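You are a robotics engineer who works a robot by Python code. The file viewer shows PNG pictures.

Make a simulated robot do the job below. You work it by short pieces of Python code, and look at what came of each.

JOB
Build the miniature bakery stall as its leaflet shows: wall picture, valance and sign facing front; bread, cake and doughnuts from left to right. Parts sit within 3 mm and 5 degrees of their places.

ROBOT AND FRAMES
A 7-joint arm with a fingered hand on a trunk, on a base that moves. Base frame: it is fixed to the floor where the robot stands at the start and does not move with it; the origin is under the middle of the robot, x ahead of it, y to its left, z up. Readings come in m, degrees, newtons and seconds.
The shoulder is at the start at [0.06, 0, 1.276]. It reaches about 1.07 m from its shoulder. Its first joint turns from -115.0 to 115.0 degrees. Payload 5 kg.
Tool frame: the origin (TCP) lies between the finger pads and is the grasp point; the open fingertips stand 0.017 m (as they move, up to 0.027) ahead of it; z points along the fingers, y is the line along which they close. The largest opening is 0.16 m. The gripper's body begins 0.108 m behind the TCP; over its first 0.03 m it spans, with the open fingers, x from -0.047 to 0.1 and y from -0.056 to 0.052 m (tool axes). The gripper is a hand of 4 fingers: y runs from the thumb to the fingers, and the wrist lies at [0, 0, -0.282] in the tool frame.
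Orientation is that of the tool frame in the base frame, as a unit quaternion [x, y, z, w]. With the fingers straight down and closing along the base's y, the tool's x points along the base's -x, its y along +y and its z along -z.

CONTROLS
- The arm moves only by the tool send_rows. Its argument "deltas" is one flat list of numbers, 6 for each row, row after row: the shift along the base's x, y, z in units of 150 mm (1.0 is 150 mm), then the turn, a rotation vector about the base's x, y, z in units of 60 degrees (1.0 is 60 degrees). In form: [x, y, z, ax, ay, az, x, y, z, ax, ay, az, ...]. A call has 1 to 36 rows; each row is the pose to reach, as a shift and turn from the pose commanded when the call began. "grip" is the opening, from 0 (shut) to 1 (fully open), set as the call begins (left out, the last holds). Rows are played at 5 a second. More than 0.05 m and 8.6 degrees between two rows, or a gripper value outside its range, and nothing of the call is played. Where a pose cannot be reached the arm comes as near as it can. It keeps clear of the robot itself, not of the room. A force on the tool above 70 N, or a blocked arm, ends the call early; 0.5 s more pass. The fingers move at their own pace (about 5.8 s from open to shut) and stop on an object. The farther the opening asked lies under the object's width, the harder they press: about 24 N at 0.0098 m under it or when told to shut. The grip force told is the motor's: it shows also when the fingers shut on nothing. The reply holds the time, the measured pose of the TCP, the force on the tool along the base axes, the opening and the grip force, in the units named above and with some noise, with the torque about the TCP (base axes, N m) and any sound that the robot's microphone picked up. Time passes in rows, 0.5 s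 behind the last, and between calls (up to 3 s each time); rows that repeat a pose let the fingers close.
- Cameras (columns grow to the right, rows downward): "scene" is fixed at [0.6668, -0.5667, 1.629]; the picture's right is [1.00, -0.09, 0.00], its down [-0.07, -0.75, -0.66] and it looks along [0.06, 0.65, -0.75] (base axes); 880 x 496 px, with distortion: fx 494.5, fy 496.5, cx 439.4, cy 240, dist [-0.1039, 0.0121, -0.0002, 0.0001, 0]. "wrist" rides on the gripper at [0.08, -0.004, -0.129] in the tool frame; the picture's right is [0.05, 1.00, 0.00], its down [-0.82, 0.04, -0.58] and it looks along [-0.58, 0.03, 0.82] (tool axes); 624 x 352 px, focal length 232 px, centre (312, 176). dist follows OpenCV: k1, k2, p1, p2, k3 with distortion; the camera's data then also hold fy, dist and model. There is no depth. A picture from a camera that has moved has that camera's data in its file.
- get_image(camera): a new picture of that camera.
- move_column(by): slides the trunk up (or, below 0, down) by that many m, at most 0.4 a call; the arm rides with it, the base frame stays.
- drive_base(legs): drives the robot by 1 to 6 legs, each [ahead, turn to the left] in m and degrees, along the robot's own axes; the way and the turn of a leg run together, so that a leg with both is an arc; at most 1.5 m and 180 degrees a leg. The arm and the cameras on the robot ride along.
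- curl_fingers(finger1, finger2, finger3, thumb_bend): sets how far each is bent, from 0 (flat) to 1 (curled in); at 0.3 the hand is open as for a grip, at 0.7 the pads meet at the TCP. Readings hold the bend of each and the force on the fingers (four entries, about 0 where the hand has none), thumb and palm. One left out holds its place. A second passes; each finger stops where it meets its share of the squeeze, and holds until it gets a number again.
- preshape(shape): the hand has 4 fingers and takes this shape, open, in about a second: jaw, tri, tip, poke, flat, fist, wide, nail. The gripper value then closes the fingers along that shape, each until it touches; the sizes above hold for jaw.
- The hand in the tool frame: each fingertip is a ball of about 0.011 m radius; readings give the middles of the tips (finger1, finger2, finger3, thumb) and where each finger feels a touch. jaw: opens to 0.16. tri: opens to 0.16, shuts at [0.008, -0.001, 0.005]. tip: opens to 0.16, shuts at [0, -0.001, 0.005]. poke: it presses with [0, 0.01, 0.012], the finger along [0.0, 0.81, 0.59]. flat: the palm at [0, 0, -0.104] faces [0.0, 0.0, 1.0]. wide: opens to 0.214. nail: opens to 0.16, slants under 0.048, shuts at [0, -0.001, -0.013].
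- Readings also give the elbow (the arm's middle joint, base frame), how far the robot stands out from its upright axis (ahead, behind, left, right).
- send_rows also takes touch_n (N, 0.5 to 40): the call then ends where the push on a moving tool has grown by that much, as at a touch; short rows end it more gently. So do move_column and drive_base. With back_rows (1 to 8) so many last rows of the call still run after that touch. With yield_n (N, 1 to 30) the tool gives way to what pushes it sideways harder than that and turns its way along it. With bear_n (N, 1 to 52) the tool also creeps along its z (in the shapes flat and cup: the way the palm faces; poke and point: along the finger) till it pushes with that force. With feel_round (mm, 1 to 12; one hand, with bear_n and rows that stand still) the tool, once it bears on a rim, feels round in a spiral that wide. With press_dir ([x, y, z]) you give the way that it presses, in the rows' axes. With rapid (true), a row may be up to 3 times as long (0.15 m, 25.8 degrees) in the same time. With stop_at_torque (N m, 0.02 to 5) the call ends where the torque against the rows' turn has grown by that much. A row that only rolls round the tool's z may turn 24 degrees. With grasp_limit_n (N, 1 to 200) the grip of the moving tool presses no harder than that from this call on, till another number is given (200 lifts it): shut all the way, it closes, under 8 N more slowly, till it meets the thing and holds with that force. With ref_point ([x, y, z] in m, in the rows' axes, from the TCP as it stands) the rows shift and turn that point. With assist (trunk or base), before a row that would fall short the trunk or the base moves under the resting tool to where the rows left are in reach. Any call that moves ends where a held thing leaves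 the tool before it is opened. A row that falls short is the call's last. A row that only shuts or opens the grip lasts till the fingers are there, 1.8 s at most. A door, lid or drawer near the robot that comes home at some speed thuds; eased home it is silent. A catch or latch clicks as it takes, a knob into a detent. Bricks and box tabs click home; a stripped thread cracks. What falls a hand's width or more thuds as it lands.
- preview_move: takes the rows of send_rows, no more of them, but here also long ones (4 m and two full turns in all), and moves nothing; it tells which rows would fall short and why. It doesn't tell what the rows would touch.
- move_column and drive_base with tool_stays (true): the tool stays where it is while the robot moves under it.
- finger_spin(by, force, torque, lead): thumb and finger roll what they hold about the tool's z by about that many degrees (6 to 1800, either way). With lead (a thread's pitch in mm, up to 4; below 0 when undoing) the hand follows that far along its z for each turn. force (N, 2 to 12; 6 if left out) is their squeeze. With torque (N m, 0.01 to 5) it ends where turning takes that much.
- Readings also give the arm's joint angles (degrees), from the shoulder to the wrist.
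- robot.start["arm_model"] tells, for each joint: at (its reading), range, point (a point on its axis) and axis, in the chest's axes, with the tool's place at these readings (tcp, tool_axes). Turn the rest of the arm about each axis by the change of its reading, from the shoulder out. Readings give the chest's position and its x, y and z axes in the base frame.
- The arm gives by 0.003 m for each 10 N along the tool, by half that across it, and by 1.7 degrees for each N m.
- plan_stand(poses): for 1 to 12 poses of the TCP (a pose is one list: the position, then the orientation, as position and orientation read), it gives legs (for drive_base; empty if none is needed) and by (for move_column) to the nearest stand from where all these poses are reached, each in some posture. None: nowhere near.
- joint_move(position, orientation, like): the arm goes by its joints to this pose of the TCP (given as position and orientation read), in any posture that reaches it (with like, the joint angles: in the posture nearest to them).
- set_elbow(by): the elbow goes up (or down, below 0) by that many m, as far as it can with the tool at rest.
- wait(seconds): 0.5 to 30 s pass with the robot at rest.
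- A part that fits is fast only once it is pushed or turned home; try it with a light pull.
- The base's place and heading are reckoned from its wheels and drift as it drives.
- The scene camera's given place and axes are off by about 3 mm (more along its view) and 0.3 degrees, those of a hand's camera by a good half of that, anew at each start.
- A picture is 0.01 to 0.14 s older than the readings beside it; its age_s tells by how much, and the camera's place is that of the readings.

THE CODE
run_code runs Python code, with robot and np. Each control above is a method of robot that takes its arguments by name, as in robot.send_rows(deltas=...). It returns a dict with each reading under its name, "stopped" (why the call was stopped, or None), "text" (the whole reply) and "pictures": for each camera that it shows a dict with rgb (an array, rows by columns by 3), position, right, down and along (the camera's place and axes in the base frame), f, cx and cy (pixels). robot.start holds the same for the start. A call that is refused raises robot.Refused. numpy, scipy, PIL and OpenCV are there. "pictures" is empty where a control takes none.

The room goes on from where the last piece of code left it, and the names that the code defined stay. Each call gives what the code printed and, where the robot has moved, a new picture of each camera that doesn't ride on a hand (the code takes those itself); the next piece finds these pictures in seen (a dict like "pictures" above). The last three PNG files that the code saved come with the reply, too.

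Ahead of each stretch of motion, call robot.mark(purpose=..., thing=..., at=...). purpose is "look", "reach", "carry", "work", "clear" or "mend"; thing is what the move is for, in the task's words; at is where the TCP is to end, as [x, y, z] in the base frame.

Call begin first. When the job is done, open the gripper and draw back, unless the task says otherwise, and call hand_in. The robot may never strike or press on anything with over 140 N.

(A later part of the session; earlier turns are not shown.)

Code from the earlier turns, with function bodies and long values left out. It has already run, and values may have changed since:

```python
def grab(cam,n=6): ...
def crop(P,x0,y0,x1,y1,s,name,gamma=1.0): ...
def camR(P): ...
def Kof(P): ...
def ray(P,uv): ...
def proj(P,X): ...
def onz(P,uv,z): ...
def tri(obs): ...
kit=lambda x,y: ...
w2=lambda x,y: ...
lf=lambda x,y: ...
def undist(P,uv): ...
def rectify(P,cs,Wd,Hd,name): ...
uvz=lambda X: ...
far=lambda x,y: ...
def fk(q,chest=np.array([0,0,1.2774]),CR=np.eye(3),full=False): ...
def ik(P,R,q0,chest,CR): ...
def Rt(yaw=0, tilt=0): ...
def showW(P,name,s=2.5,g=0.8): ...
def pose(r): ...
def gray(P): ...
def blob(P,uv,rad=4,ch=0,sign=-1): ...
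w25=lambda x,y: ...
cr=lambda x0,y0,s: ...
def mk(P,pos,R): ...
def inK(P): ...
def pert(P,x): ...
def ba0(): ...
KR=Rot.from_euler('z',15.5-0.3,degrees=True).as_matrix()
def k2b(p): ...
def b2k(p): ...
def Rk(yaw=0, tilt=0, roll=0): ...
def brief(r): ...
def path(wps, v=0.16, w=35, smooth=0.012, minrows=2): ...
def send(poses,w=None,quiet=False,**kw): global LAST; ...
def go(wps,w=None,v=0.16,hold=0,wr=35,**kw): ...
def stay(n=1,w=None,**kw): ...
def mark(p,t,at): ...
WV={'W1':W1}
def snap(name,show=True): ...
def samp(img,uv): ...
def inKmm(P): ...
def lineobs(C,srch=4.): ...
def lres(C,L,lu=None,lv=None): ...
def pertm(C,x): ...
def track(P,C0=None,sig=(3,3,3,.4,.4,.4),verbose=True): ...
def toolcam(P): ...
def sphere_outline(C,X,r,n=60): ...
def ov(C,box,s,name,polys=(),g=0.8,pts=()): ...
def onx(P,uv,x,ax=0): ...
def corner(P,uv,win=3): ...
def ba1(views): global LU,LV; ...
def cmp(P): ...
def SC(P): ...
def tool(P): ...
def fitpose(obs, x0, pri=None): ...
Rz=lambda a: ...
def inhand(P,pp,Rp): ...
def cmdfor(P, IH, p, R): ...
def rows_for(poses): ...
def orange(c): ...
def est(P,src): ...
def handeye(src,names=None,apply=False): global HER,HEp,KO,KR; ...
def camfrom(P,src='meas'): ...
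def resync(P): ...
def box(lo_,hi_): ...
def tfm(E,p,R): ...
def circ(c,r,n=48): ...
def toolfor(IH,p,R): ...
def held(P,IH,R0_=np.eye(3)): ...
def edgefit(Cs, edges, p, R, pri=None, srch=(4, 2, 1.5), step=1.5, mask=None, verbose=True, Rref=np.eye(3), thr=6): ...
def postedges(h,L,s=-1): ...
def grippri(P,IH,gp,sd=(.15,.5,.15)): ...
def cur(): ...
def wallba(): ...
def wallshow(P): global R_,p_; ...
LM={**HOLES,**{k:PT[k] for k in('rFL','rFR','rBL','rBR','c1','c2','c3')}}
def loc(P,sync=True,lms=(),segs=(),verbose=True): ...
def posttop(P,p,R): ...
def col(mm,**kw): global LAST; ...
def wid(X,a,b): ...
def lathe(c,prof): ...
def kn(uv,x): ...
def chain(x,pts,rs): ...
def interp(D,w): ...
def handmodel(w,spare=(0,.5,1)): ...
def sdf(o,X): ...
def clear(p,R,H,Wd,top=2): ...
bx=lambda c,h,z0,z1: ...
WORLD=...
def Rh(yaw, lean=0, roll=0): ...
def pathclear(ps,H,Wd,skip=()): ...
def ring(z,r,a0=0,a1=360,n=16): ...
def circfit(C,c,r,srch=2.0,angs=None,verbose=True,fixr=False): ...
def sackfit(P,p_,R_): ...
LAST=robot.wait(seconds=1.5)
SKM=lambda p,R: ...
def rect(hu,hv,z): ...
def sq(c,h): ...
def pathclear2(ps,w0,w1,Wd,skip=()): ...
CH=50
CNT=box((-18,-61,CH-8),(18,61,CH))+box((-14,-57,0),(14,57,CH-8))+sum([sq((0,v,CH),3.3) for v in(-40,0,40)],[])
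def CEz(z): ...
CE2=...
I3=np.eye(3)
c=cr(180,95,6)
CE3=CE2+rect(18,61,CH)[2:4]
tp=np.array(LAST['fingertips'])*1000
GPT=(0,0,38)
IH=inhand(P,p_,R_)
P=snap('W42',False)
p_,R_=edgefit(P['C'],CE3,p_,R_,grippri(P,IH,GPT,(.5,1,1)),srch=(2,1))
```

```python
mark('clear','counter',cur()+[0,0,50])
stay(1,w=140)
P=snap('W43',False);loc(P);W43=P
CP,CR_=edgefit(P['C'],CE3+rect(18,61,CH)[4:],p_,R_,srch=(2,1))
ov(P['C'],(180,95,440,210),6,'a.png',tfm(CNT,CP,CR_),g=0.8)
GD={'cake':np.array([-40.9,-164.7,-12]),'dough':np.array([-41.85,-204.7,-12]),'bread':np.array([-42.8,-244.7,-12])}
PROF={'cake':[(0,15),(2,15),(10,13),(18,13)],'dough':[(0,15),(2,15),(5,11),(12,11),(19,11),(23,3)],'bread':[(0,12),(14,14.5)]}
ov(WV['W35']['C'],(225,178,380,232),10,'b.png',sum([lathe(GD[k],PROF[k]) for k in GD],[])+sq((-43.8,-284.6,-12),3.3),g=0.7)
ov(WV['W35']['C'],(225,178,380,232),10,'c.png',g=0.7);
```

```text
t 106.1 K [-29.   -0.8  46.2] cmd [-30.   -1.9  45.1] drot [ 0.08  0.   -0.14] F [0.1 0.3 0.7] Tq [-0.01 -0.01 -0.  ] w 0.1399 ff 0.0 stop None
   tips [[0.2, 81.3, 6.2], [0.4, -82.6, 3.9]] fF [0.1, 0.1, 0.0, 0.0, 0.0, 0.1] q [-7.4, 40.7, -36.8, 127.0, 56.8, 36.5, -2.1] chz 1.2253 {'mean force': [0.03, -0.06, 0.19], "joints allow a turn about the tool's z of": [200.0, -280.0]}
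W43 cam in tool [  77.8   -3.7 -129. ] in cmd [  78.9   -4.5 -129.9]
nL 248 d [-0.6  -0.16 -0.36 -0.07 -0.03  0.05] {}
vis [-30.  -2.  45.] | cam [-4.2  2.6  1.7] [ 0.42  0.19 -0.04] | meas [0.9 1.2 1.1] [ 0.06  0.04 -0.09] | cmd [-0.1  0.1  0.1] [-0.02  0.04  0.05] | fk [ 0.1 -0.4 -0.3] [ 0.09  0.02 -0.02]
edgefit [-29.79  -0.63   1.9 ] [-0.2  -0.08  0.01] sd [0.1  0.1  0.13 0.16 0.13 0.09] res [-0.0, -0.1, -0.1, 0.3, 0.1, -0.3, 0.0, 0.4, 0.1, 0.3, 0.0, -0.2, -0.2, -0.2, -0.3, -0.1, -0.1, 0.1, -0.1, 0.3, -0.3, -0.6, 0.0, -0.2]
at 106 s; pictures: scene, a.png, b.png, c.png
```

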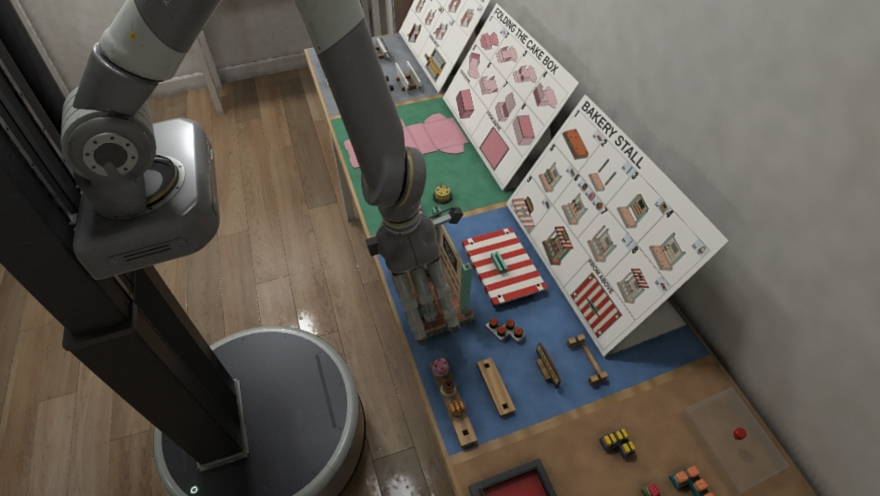

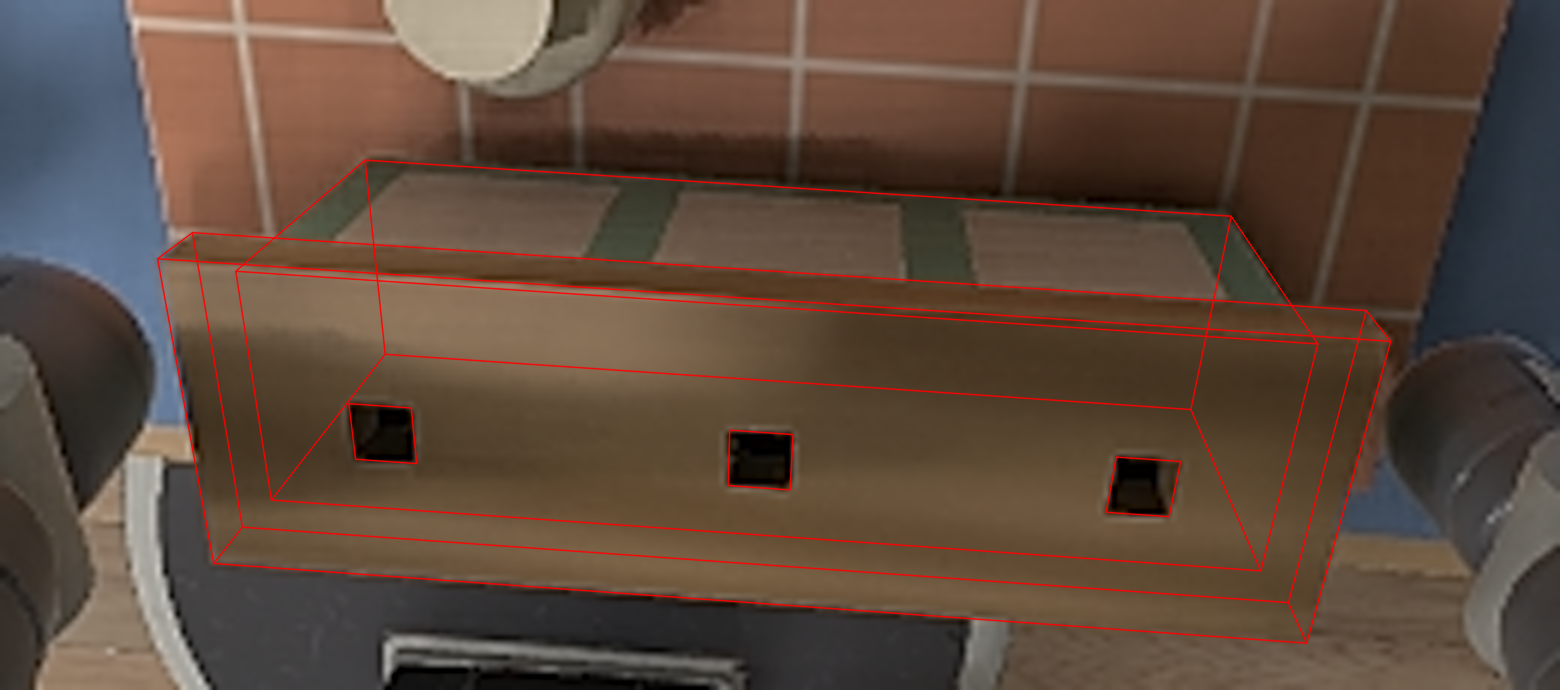

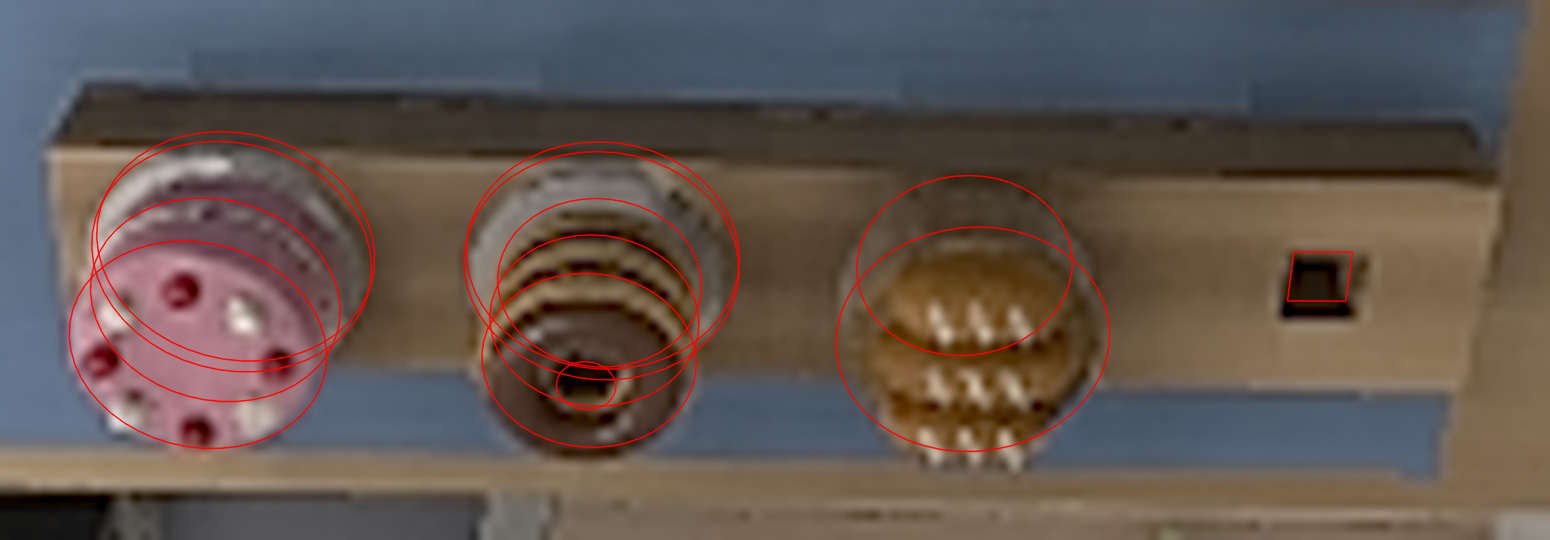

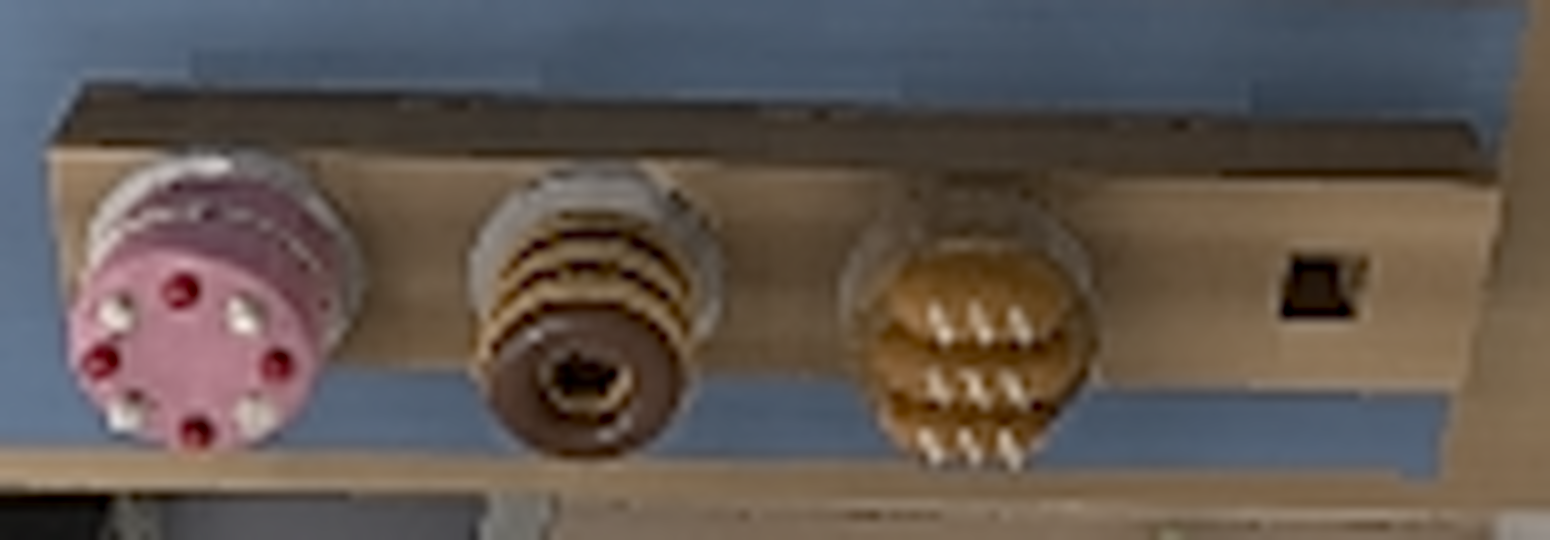

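```python
W38=WV['W38'];W35=WV['W35'];Sx=SC(W38)
for nm,X,vs in(('counter holder',(36.9,-266.5,-11),[W38]),('goods holder',(-43.8,-284.6,-10),[W35,W38,WV['W32']])):
    X=np.array(X);print(nm,*tri([(Q['C'],blob(Q,proj(Q['C'],X),9)) for Q in vs]+[(Sx,blob(Sx,proj(Sx,X),4.5))]))
print(tri([(W38['C'],w25(1272,192)),(Sx,cr(380,240,8)(778,982))]),tri([(W38['C'],w25(1543,215)),(Sx,cr(380,240,8)(967,1405))]))
WORLD['counter']=bx((-30,0),(18,61),0,52);WORLD['holder']=bx((-42,-224),(14,80),-21,-10)
for k in('cake','dough','bread','loaf'):WORLD.pop(k)
GD={'cake':np.array([-40.9,-164.7,-10]),'dough':np.array([-41.85,-204.7,-10]),'bread':np.array([-42.8,-244.7,-10])}
GT={'bread':np.array([-29.85,39.55,52]),'cake':np.array([-29.85,-.45,52]),'dough':np.array([-29.85,-40.45,52])}
def gobs(k,p): return {k:('c',p[:2],{'cake':12.7,'dough':11,'bread':14}[k],p[2],p[2]+{'cake':19,'dough':21,'bread':16}[k]),k+'pl':('c',p[:2],14,p[2],p[2]+2)}
def world(at): 
    Wd=dict(WORLD)
    for k,p in at.items():Wd.update(gobs(k,p))
    return Wd
for yaw in(-215,-225,-235,-245,-260):
  for lean in(0,15,30):
    R=Rh(yaw,lean,2.5);off=np.array([0,0,12.5])-R@[0,-.5,5];at=dict(GD);o=[]
    for k in('bread','cake','dough'):
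        H=handmodel({'cake':33,'dough':30,'bread':36}[k]);at.pop(k);Wd=world(at);Wd.pop('counter');Wd.pop('holder')
        o+=clear(GD[k]+off,R,H,Wd,1)+clear(GT[k]+off,R,H,Wd,1);at[k]=GT[k]
    print(yaw,lean,o)
```

```text
counter holder [  36.6933 -267.6778   -8.146 ] [array([-1.1,  1.1]), array([ 0.5, -0.2])]
goods holder [ -43.3798 -284.2589   -9.0367] [array([0.2, 0.1]), array([-0.3,  0.1]), array([-0.1, -0. ]), array([ 0.1, -0.1])]
(array([  25.4799, -174.7143,  -12.7943]), [array([-0.2,  0.2]), array([ 0.1, -0. ])]) (array([  23.058 , -278.2711,  -12.8   ]), [array([-0.1,  0.1]), array([ 0., -0.])])
-215 0 [(-1.9, 'thumb', 'dough'), (12.3, 'thumb', 'BL'), (-0.2, 'f2', 'dough'), (-3.5, 'thumb', 'bread'), (11.3, 'thumb', 'table'), (-2.7, 'thumb', 'cake')]
-215 15 [(-5.1, 'thumb', 'dough'), (25.8, 'thumb', 'p2'), (1.1, 'f2', 'dough'), (-5.5, 'thumb', 'bread'), (11.3, 'thumb', 'table'), (-5.5, 'thumb', 'cake')]
-215 30 [(-8.6, 'thumb', 'dough'), (18.2, 'thumb', 'p1'), (1.2, 'f2', 'dough'), (-7.7, 'thumb', 'bread'), (11.2, 'thumb', 'table'), (-8.6, 'thumb', 'cake')]
-225 0 [(4.2, 'thumb', 'dough'), (2.1, 'thumb', 'BL'), (5.7, 'f2', 'dough'), (1.9, 'thumb', 'bread'), (11.3, 'thumb', 'table'), (2.8, 'thumb', 'cake')]
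-225 15 [(1.1, 'thumb', 'dough'), (16.1, 'thumb', 'BL'), (6.0, 'f2', 'dough'), (-0.1, 'thumb', 'bread'), (11.3, 'thumb', 'table'), (-0.1, 'thumb', 'cake')]
-225 30 [(-2.8, 'thumb', 'dough'), (18.3, 'thumb', 'p1'), (5.7, 'f2', 'dough'), (-2.8, 'thumb', 'bread'), (11.2, 'thumb', 'table'), (-3.6, 'thumb', 'cake')]
-235 0 [(9.7, 'thumb', 'doughpl'), (-5.4, 'thumb', 'BL'), (10.7, 'f2', 'doughpl'), (-0.4, 'thumb', 'wall'), (11.3, 'thumb', 'table'), (0.2, 'thumb', 'wall')]
-235 15 [(7.2, 'thumb', 'dough'), (5.1, 'thumb', 'BL'), (10.5, 'f2', 'doughpl'), (5.5, 'thumb', 'bread'), (11.3, 'thumb', 'table'), (5.5, 'thumb', 'cake')]
-235 30 [(3.3, 'thumb', 'dough'), (13.8, 'palm', 'p1'), (10.3, 'f2', 'dough'), (2.6, 'thumb', 'bread'), (11.2, 'thumb', 'table'), (1.9, 'thumb', 'cake')]
-245 0 [(11.1, 'thumb', 'table'), (-10.9, 'thumb', 'BL'), (11.2, 'thumb', 'table'), (-5.8, 'thumb', 'wall'), (11.3, 'thumb', 'table'), (-5.1, 'thumb', 'wall')]
-245 15 [(11.1, 'thumb', 'table'), (-4.3, 'thumb', 'BL'), (11.2, 'thumb', 'table'), (0.6, 'thumb', 'wall'), (11.3, 'thumb', 'table'), (1.4, 'thumb', 'wall')]
-245 30 [(9.4, 'thumb', 'dough'), (5.9, 'thumb', 'BL'), (11.1, 'thumb', 'table'), (6.2, 'thumb', 'BL'), (11.2, 'thumb', 'table'), (7.5, 'thumb', 'wall')]
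-260 0 [(11.1, 'thumb', 'table'), (-11.5, 'thumb', 'wall'), (11.2, 'thumb', 'table'), (-10.7, 'thumb', 'wall'), (11.3, 'thumb', 'table'), (-9.8, 'thumb', 'wall')]
-260 15 [(11.1, 'thumb', 'table'), (-13.1, 'thumb', 'BL'), (11.2, 'thumb', 'table'), (-8.0, 'thumb', 'wall'), (11.3, 'thumb', 'table'), (-7.2, 'thumb', 'wall')]
-260 30 [(11.0, 'thumb', 'table'), (-10.3, 'thumb', 'BL'), (11.1, 'thumb', 'table'), (-5.3, 'thumb', 'wall'), (11.2, 'thumb', 'table'), (-4.5, 'thumb', 'wall')]
at 106 s; pictures: none, as the robot has not moved
```

```python
for k in GD:GD[k][2]=-9
AT={k:v.copy() for k,v in GD.items()}
for i,k in enumerate(('bread','cake','dough')):LM['g'+k]=GT[k]
Rg=Rh(-240,22,2.5)
go([(cur()+[0,-1.5,34],None,0.09)])
tg=GD['bread']+[0,0,10]-Rg@[0,-.5,5]
mark('reach','bread',tg)
wps=[(cur()+[-8,-25,12],None,0.1),((-45,-170,85),Rh(-215,16,1),0.11),(tg+[0,0,55],Rg,0.09),(tg+[0,0,28],None,0.05)]
ps=path(wps);cl=pathclear2(ps,140,38,world(AT));pv=robot.preview_move(deltas=rows_for(ps+[(k2b(q),KR@Rg) for q in(tg,(-42,-150,100),(-30,40,90),(-30,40,65))]))['text'];print(len(ps),cl,pv)
if cl[0][0]>4 and 'every row' in pv:
    send(ps,w=38)
    P=snap('W44');loc(P,True,['FR','gbread','gcake','gdough'])
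    PROF={'cake':[(0,14),(2,14),(16,12.5)],'dough':[(0,14),(2,14),(17,11),(20,4)],'bread':[(0,12),(10,14)]}
    ov(P['C'],(255,105,365,205),12,'b.png',sum([lathe(GD[k],PROF[k]) for k in GD],[]),g=0.7)
```

```text
t 107.4 K [-30.9  -3.2  79.5] cmd [-30.   -3.5  79. ] drot [ 0.04 -0.07  0.02] F [0.3 0.7 0.1] Tq [0.02 0.   0.01] w 0.1396 ff 0.0 stop None
   tips [[0.2, 81.3, 6.2], [0.4, -82.6, 3.9]] fF [0.0, 0.0, 0.1, 0.1, 0.0, 0.1] q [-10.7, 36.5, -41.2, 127.8, 49.5, 39.4, 2.6] chz 1.2253 {"joints allow a turn about the tool's z of": [200.0, -270.0]}
17 [(13.3, 'f2', 'counter', 0), (16.0, 'f2', 'bread', 17), (16.5, 'thumb', 'bread', 17), (17.8, 'thumb', 'dough', 17), (19.1, 'thumb', 'counter', 7)] every row is in reach
fingertips at the last pose, as now bent (base frame): [[0.594, -0.075, 0.934], [0.607, -0.032, 0.905], [0.551, -0.037, 0.915], [0.722, 0.085, 0.9]]
t 111.2 K [ -44.5 -242.6   32.2] cmd [ -44.  -243.2   33.7] drot [ 0.21 -0.22  0.18] F [0.4 0.1 0.8] Tq [ 0.01 -0.    0.01] w 0.0378 ff 0.1 stop None
   tips [[0.0, 29.4, 6.2], [-0.2, -30.6, 3.9]] fF [0.1, 0.0, 0.0, 0.0, 0.0, 0.0] q [2.5, 54.1, -45.9, 118.1, 89.0, 26.0, 22.7] chz 1.225 {"joints allow a turn about the tool's z of": [150.0, -360.0]}
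W44 cam in tool [  81.2   -3.7 -128.8] in cmd [  80.1   -3.  -127.7]
nL 29 d [ 0.    0.33  0.08  0.    0.02 -0.02] {}
vis [ -44.7 -242.4   32.3] | cam [ 0.4  2.  -0.1] [ 0.22 -0.13 -0.03] | meas [ 0.2 -0.2 -0.1] [-0.   -0.03 -0.  ] | cmd [ 0.7 -0.8  1.3] [-0.21  0.19 -0.18] | fk [-0.1 -0.4 -0. ] [ 0.   -0.02  0.04]
at 111 s; pictures: scene, w.png, b.png
```

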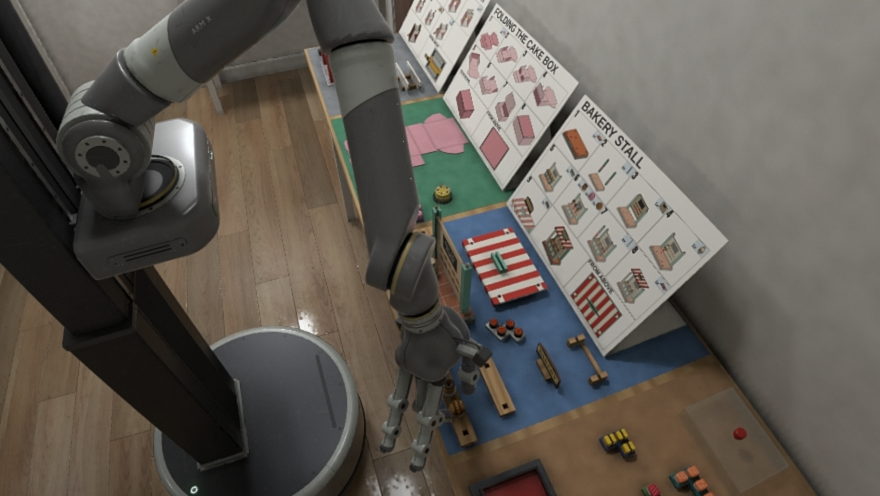

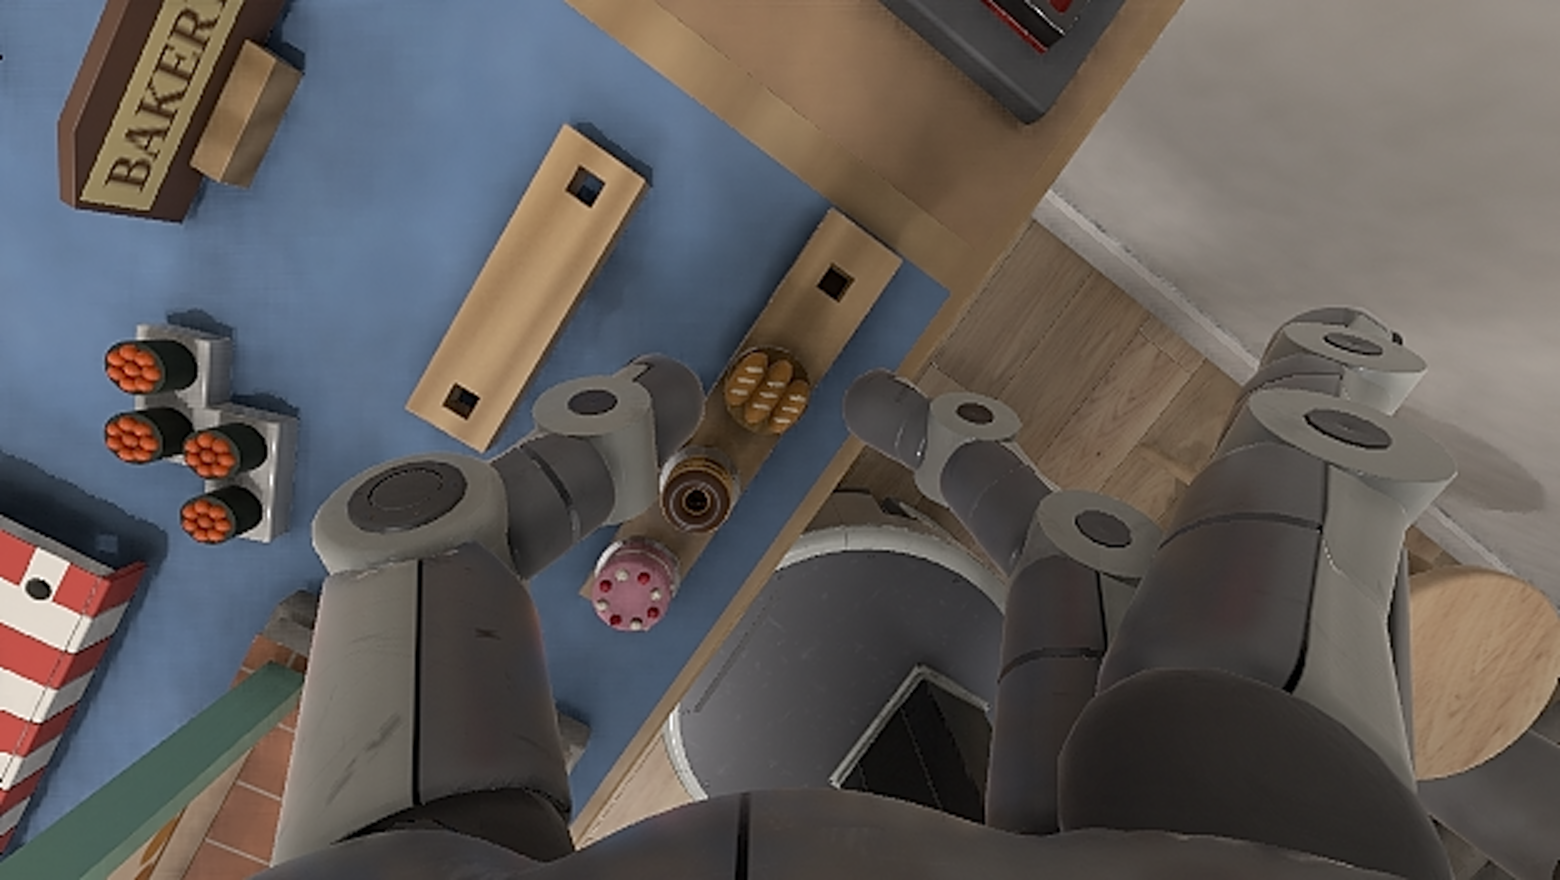

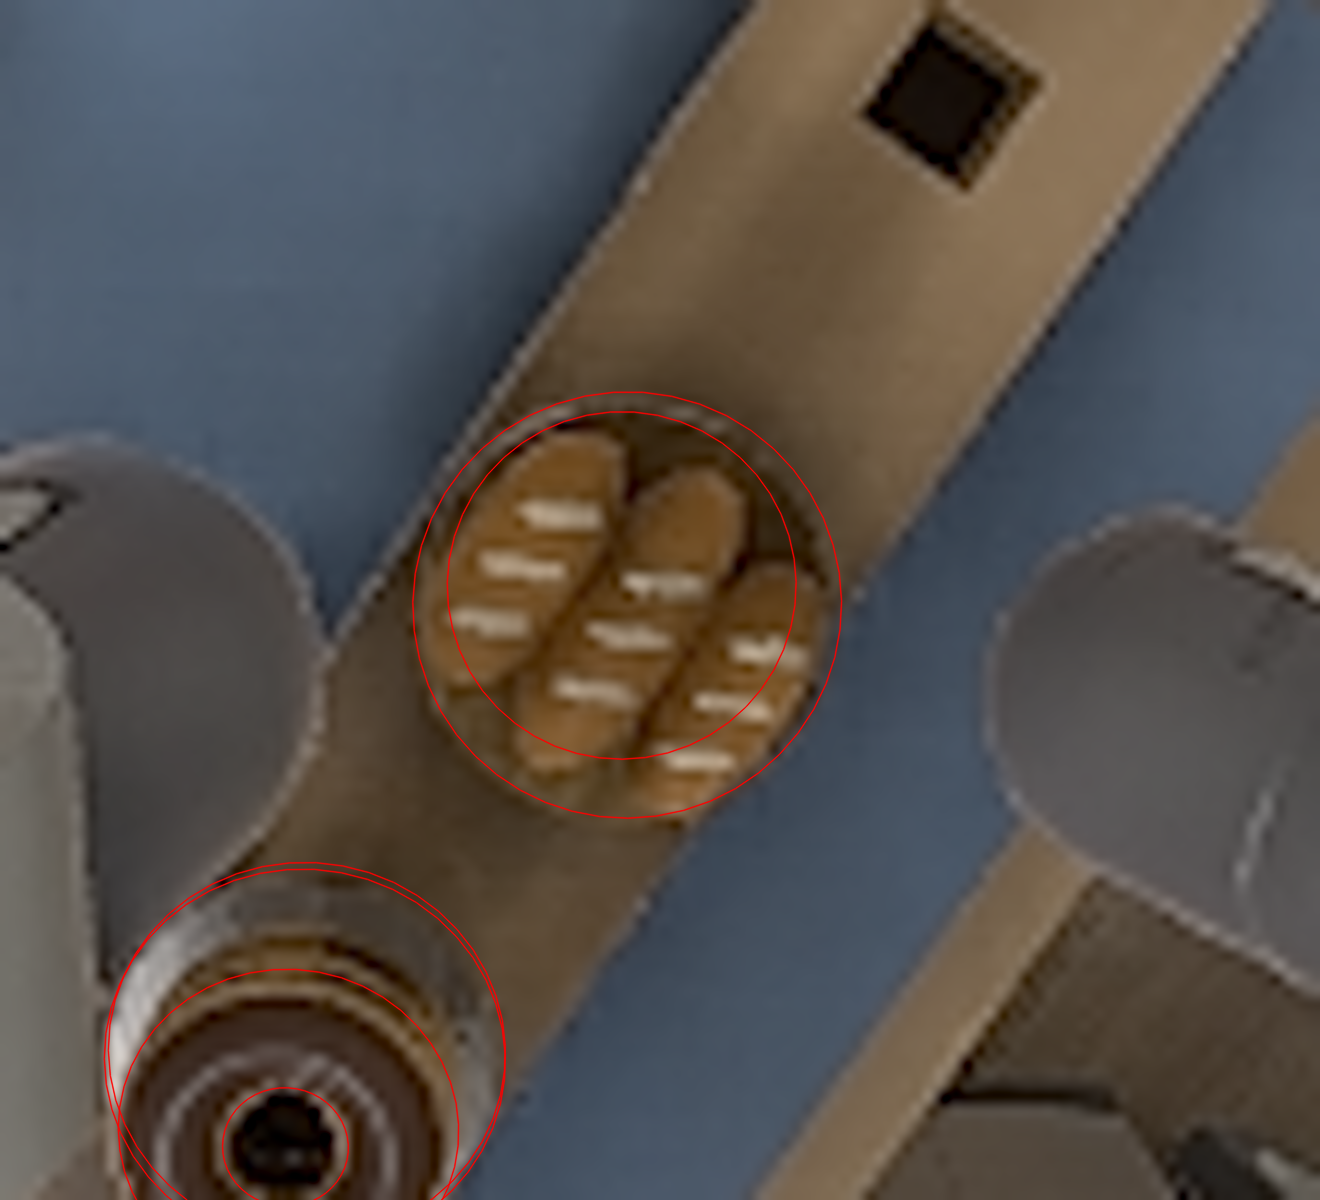

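```python
W44=P
def marks(P,p,R,verbose=True):
    # nine score marks on the loaves
    Q=[]
    for m in BM: Q.append(blob(P,proj(P['C'],p+R@m),3.0,ch=2,sign=1))
    return np.array(Q)
c=cr(255,105,12)
def wcent(P,uv,rx=5,ry=2.2):
    g=P['fl'][...,2];uv=np.array(uv,float)
    for it in range(5):
        X,Y=np.meshgrid(np.arange(-rx,rx+.01,.25),np.arange(-ry,ry+.01,.2));a=samp(g,np.stack([X+uv[0],Y+uv[1]],-1));w=np.clip(a-(a.min()+.5*(a.max()-a.min())),0,None);uv=uv+[(w*X).sum()/w.sum(),(w*Y).sum()/w.sum()]
    return uv
uvs=np.array([wcent(P,c(*q)) for q in[(562,514),(521,568),(492,623),(664,583),(627,637),(594,690),(769,652),(733,704),(697,761)]])
X=onz(P['C'],uvs,8.5);print(X.mean(0),X)
bp=np.r_[X.mean(0)[:2],-9];BM=(X-bp)@Rz(-1.35)
print('dough',onz(P['C'],blob(P,c(284,1142),7),8),'cake',np.mean([onz(P['C'],w25(*q),8.7) for q in[(643,577),(606,586),(616,620),(653,611)]],0))
tg=bp+[0,0,10]-Rg@[0,-.3,5]
go([(tg,Rg,0.025)],touch_n=3)
P=snap('W45',False);loc(P);W45=P
def breadfit(P,p,R):
    uv=np.array([wcent(P,proj(P['C'],p+R@m)) for m in BM]);Xm=p+BM@R.T;X=np.array([onz(P['C'],q,x[2]) for q,x in zip(uv,Xm)]);d=X-Xm
    a=Xm-Xm.mean(0);b=X-X.mean(0);print('top shift',d.mean(0).round(2),'sd',d.std(0).round(2),'yaw',np.degrees(np.cross(a,b)[:,2].sum()/(a*b).sum()).round(1),'scale',((a*b).sum()/(a*a).sum()).round(3));return d.mean(0)
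d=breadfit(P,bp,Rz(-1.35));print('rim centre in tool',inhand(P,bp+d+[0,0,10],I3)[0])
ov(P['C'],(255,105,365,205),12,'b.png',lathe(bp+d,PROF['bread']),g=0.7,pts=bp+d+BM@Rz(-1.35).T);
```

```text
[ -42.921  -243.8779    8.5   ] [[ -35.0658 -247.9596    8.5   ]
 [ -34.9526 -244.0528    8.5   ]
 [ -35.0413 -240.0996    8.5   ]
 [ -42.6958 -247.8036    8.5   ]
 [ -42.9594 -243.931     8.5   ]
 [ -42.7635 -239.7949    8.5   ]
 [ -50.7227 -247.706     8.5   ]
 [ -51.1778 -243.903     8.5   ]
 [ -50.9101 -239.6506    8.5   ]]
dough [ -41.9106 -203.7377    8.    ] cake [ -40.9447 -164.2923    8.7   ]
t 113.0 K [ -43.1 -243.6    8.1] cmd [ -43.9 -242.3    5.6] drot [-0.27 -0.06 -0.41] F [-0.2  0.7 -0.1] Tq [ 0.01 -0.01  0.01] w 0.038 ff 0.0 stop None
   tips [[0.0, 29.4, 6.2], [-0.2, -30.6, 3.9]] fF [0.0, 0.0, 0.0, 0.1, 0.0, 0.0] q [2.9, 57.7, -44.6, 116.8, 95.1, 25.6, 19.5] chz 1.225 {"joints allow a turn about the tool's z of": [220.0, -190.0]}
W45 cam in tool [  80.    -2.2 -129.9] in cmd [  81.8   -2.2 -131.9]
nL 24 d [ 0.    0.3   0.04 -0.    0.01 -0.  ] {}
vis [ -43.3 -243.6    7.9] | cam [-1.8  2.8  0.9] [ 0.26 -0.15  0.04] | meas [0.2 0.  0.2] [-0.   -0.02 -0.01] | cmd [-0.7  1.3 -2.3] [0.27 0.04 0.4 ] | fk [-0.1 -0.6 -0.3] [0.01 0.01 0.01]
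top shift [-0.38 -0.12  0.  ] sd [0.18 0.08 0.  ] yaw -0.6 scale 1.005
rim centre in tool [-2.3352 -0.0859  6.5329]
at 113 s; pictures: scene, b.png
```

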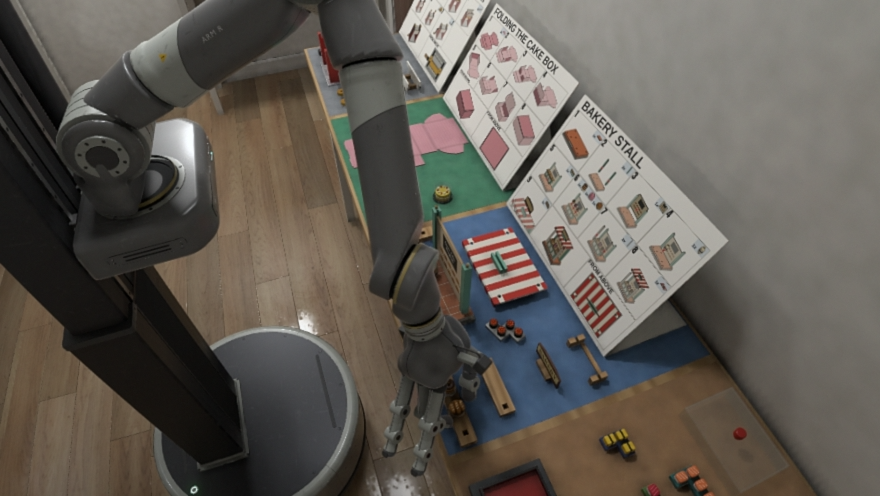

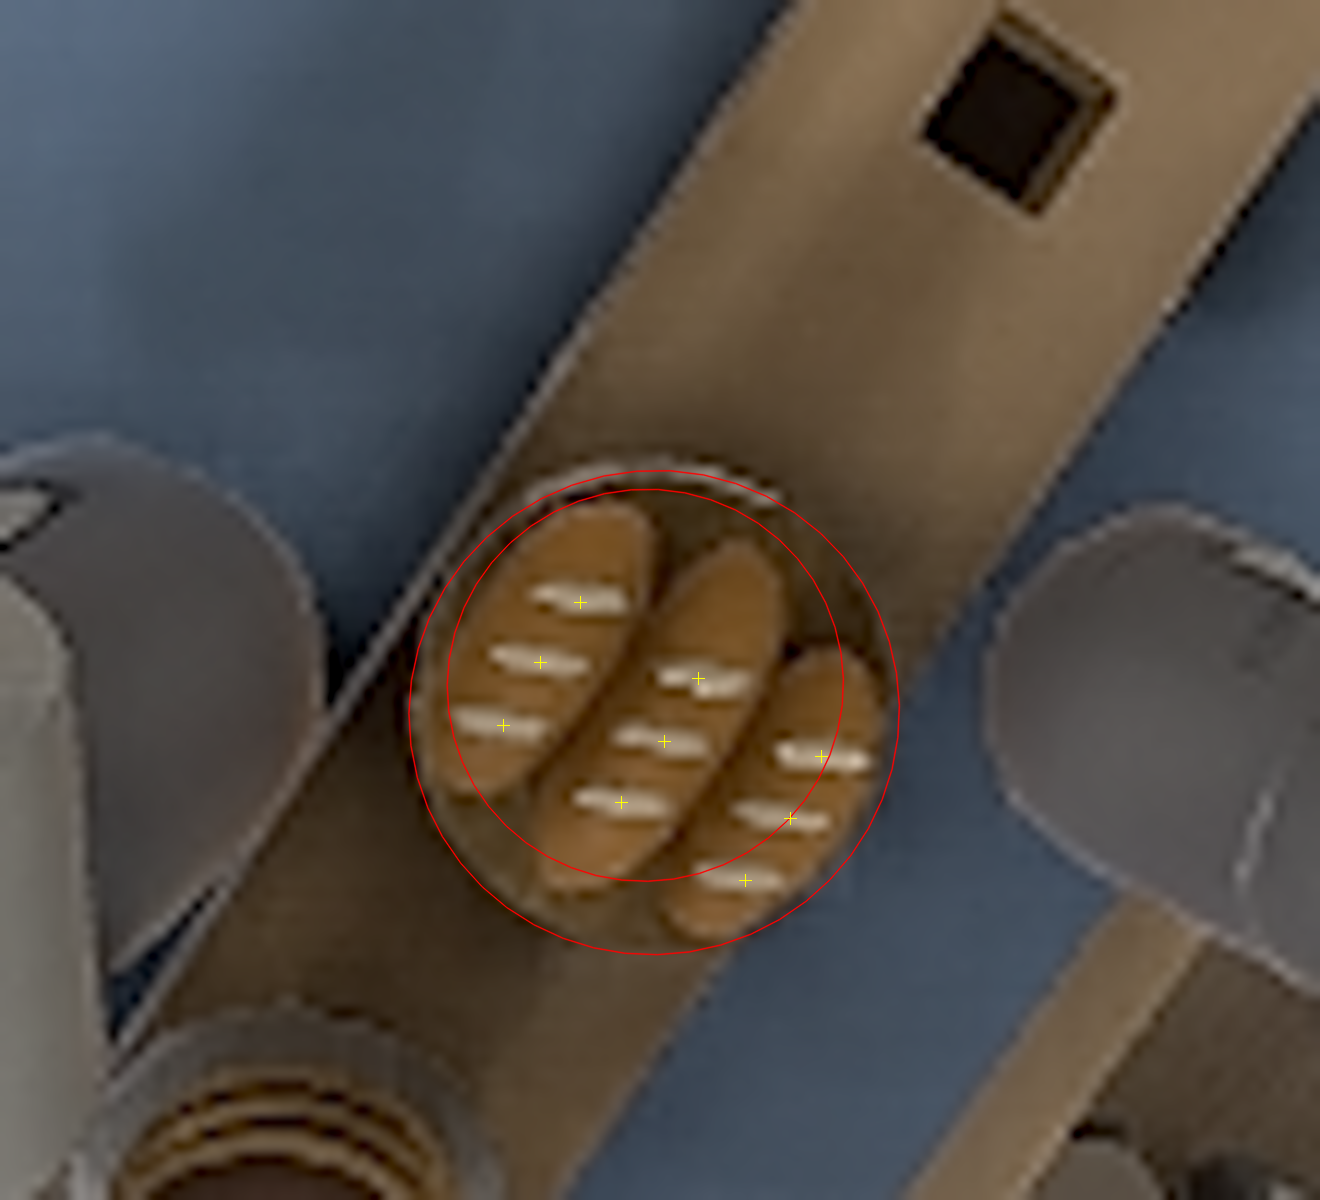

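```python
bp=bp+d
tg=bp+[0,0,9.8]-Rg@[0,-.3,5]
go([(cur()+0.75*(tg-cur()),Rg,0.012)],touch_n=3,w=34)
P=snap('W46',False);loc(P);W46=P
d=breadfit(P,bp,Rz(-1.35));print('rim centre in tool',inhand(P,bp+d+[0,0,10],I3)[0], 'tip h',(tool(P)[0]+tool(P)[1]@[0,0,5])[2]+9)
ov(P['C'],(255,105,365,205),12,'b.png',lathe(bp+d,PROF['bread']),g=0.7,pts=bp+d+BM@Rz(-1.35).T);
```

```text
t 114.1 K [ -43.7 -242.5    4.6] cmd [ -44.1 -242.7    6.1] drot [0.25 0.2  0.15] F [-0.4  0.2 -0.4] Tq [-0.04  0.01 -0.04] w 0.0341 ff 0.0 stop None
   tips [[-0.5, 28.5, 7.5], [-0.2, -29.2, 3.8]] fF [0.1, 0.1, 0.0, 0.0, 0.0, 0.1] q [3.3, 57.9, -44.2, 116.7, 94.8, 25.9, 19.0] chz 1.225 {"joints allow a turn about the tool's z of": [220.0, -190.0]}
W46 cam in tool [  80.    -3.8 -128.6] in cmd [  80.2   -4.5 -126.9]
nL 33 d [ 0.39  0.22  0.07  0.   -0.02 -0.02] {}
vis [ -43.6 -242.1    4.3] | cam [-0.6  2.6 -0.2] [ 0.22 -0.06 -0.  ] | meas [-0.1 -0.4  0.3] [0.02 0.   0.02] | cmd [-0.5 -0.6  1.8] [-0.23 -0.2  -0.12] | fk [-0.8 -0.1 -0.4] [-0.02  0.04  0.01]
top shift [ 0.25 -0.06  0.  ] sd [0.16 0.15 0.  ] yaw -0.3 scale 0.999
rim centre in tool [0.5841 0.3659 3.8176] tip h 8.670411227809344
at 114 s; pictures: scene, b.png
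```

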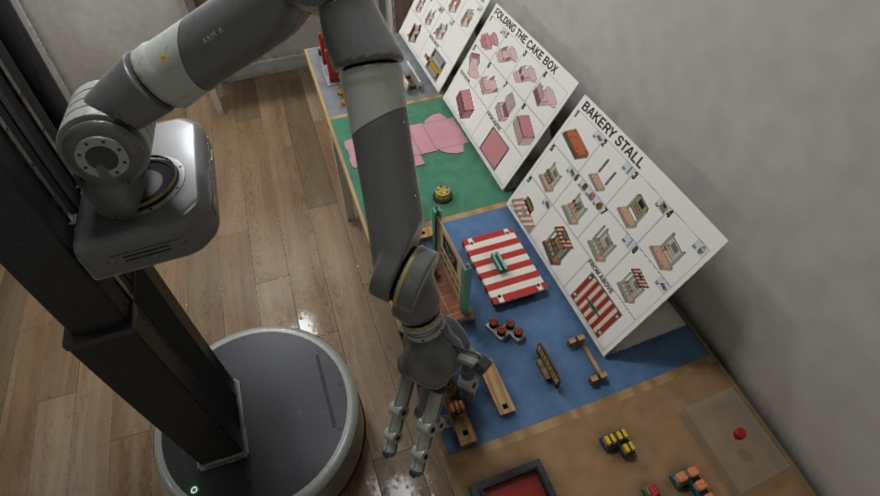

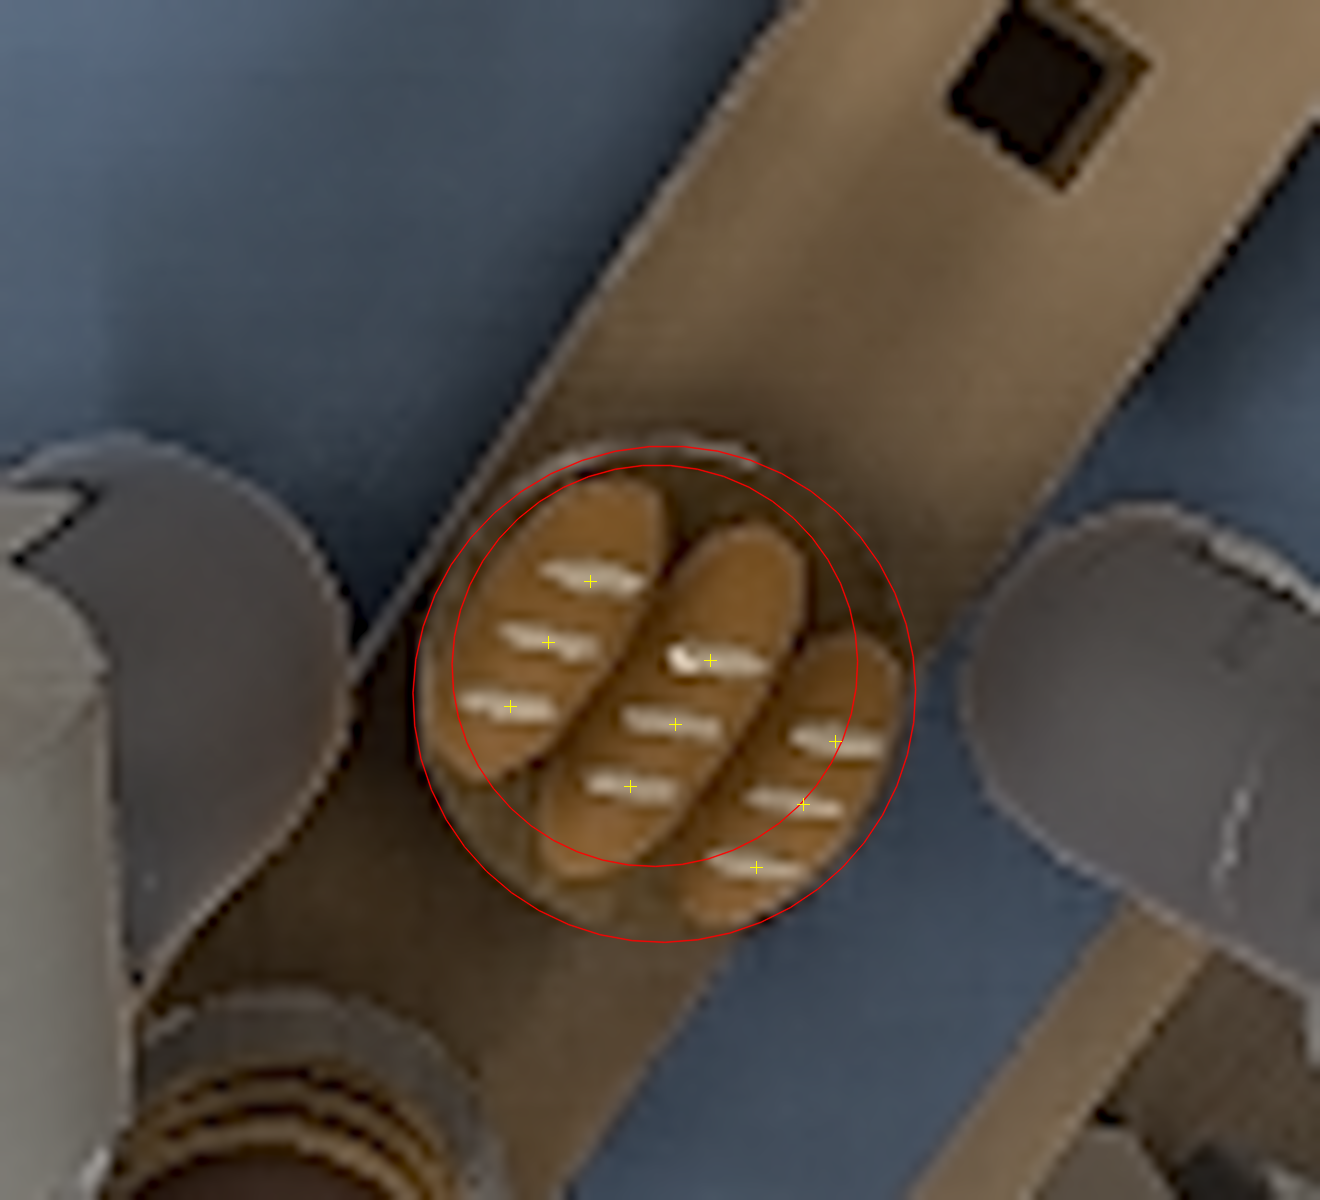

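```python
bp=bp+d;IH=inhand(P,bp,Rz(-1.35))
stay(1,w=0,grasp_limit_n=8)
P=snap('W47',False);loc(P);p_,R_=held(P,IH);d=breadfit(P,p_,R_)
ov(P['C'],(255,105,365,205),12,'b.png',tfm(lathe((0,0,0),PROF['bread']),p_,R_),g=0.7,pts=p_+BM@R_.T);
```

```text
t 115.2 K [ -44.4 -242.8    4.5] cmd [ -43.6 -242.1    4.3] drot [-0.12 -0.06 -0.24] F [-0.8 -0.7  0.2] Tq [ 0.01  0.01 -0.14] w 0.0257 ff 7.8 stop None
   tips [[-0.6, 23.2, 7.6], [0.2, -25.2, 4.1]] fF [0.0, 5.5, 0.1, 0.0, 4.0, 0.0] q [3.3, 57.8, -44.2, 116.7, 94.7, 25.8, 19.2] chz 1.225 {'mean force': [-0.78, -0.44, 0.9], 'touch': [None, [0.0062, 0.0207, 0.0184], None, [-0.0065, -0.0204, 0.0102]], "joints allow a turn about the tool's z of": [220.0, -190.0]}
W47 cam in tool [  80.2   -4.1 -129.3] in cmd [  80.1   -2.9 -129.5]
nL 38 d [ 0.13  0.19  0.22  0.03 -0.01 -0.  ] {}
vis [ -44.2 -242.4    4.8] | cam [-0.7  3.  -0.2] [ 0.23 -0.04 -0.03] | meas [-0.3 -0.5 -0.3] [-0.06 -0.02 -0.07] | cmd [ 0.6  0.3 -0.5] [0.06 0.04 0.16] | fk [-0.1 -0.1 -0.1] [-0.01  0.04  0.08]
held at [ -43.62 -244.33   -8.49] [-0.06 -0.05 -1.51]
top shift [ 0.14 -0.15 -0.  ] sd [0.18 0.11 0.  ] yaw 0.0 scale 0.996
at 115 s; pictures: scene, b.png
```

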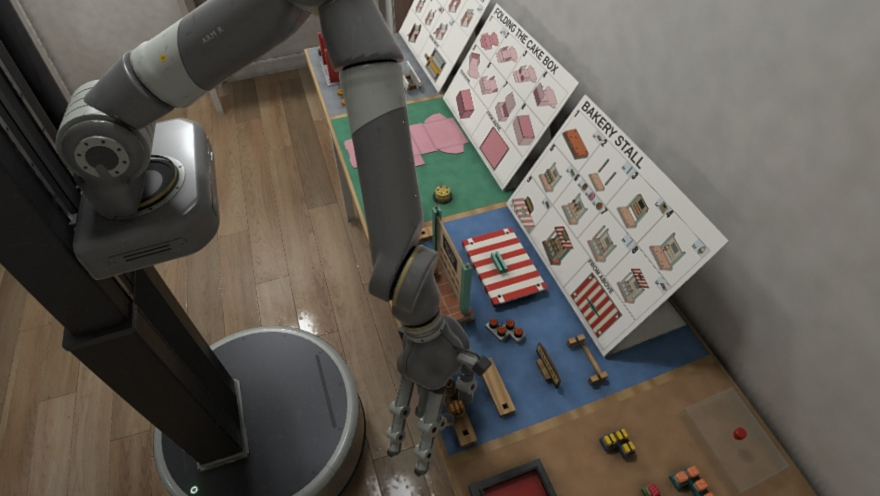

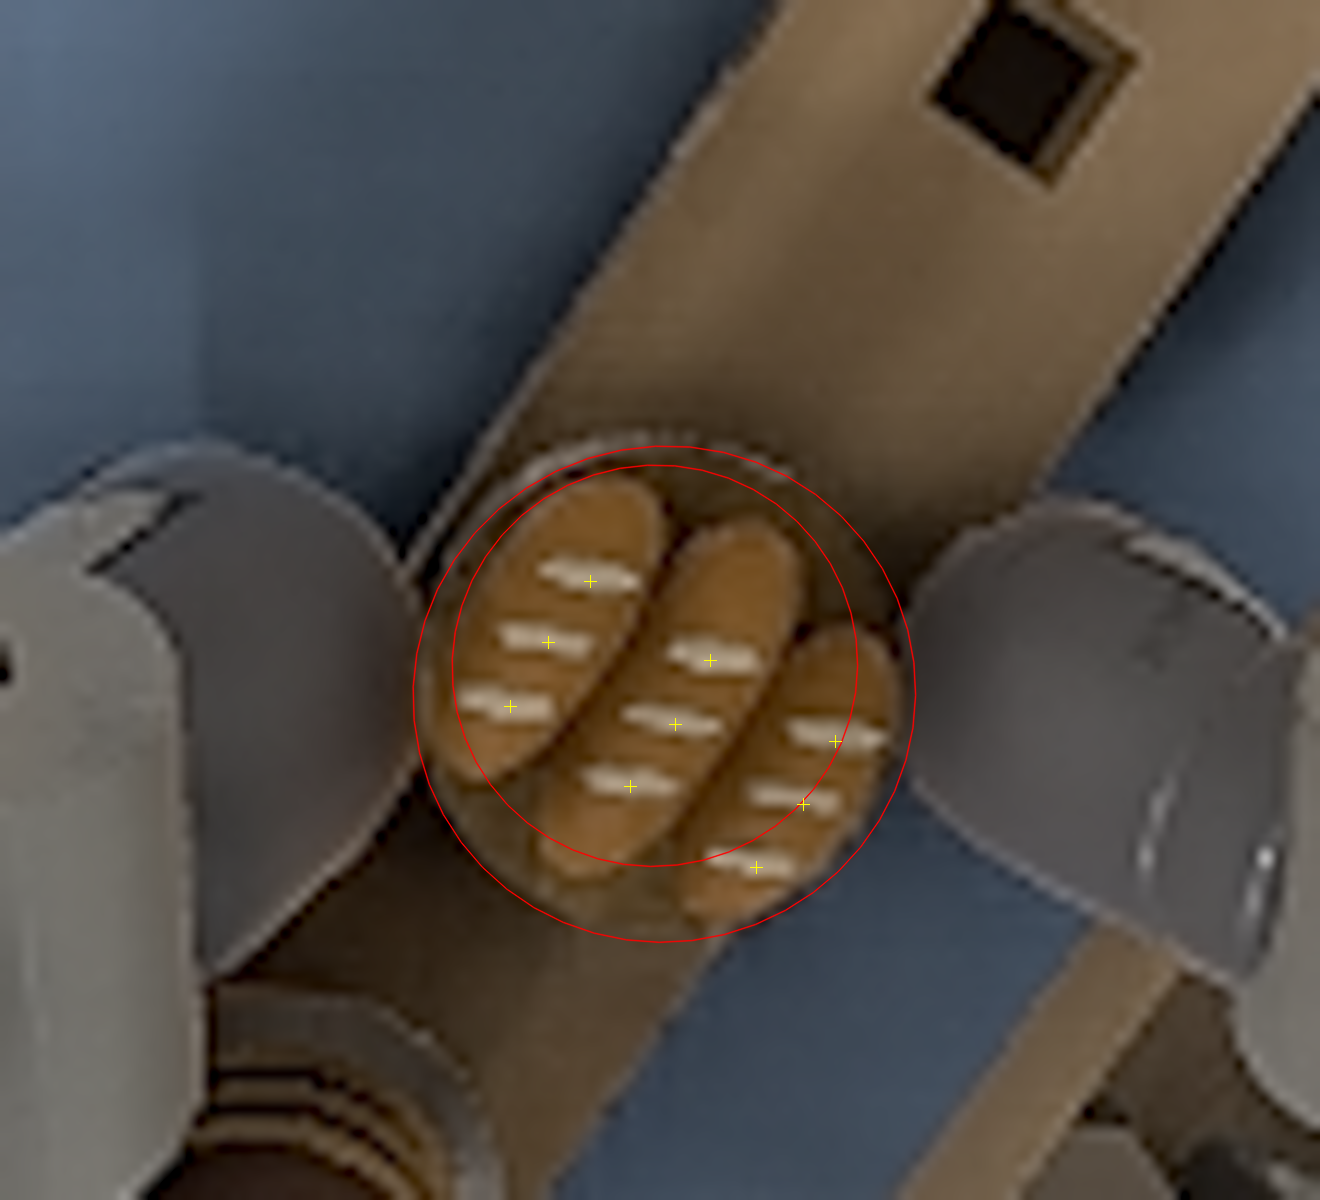

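```python
import inspect
P=snap('W48',True)
print(cur())
```

```text
W48 cam in tool [  80.2   -4.1 -129.3] in cmd [  80.1   -3.6 -128.9]
[ -44.1631 -242.3619    4.8187]
at 115 s; pictures: w.png
```

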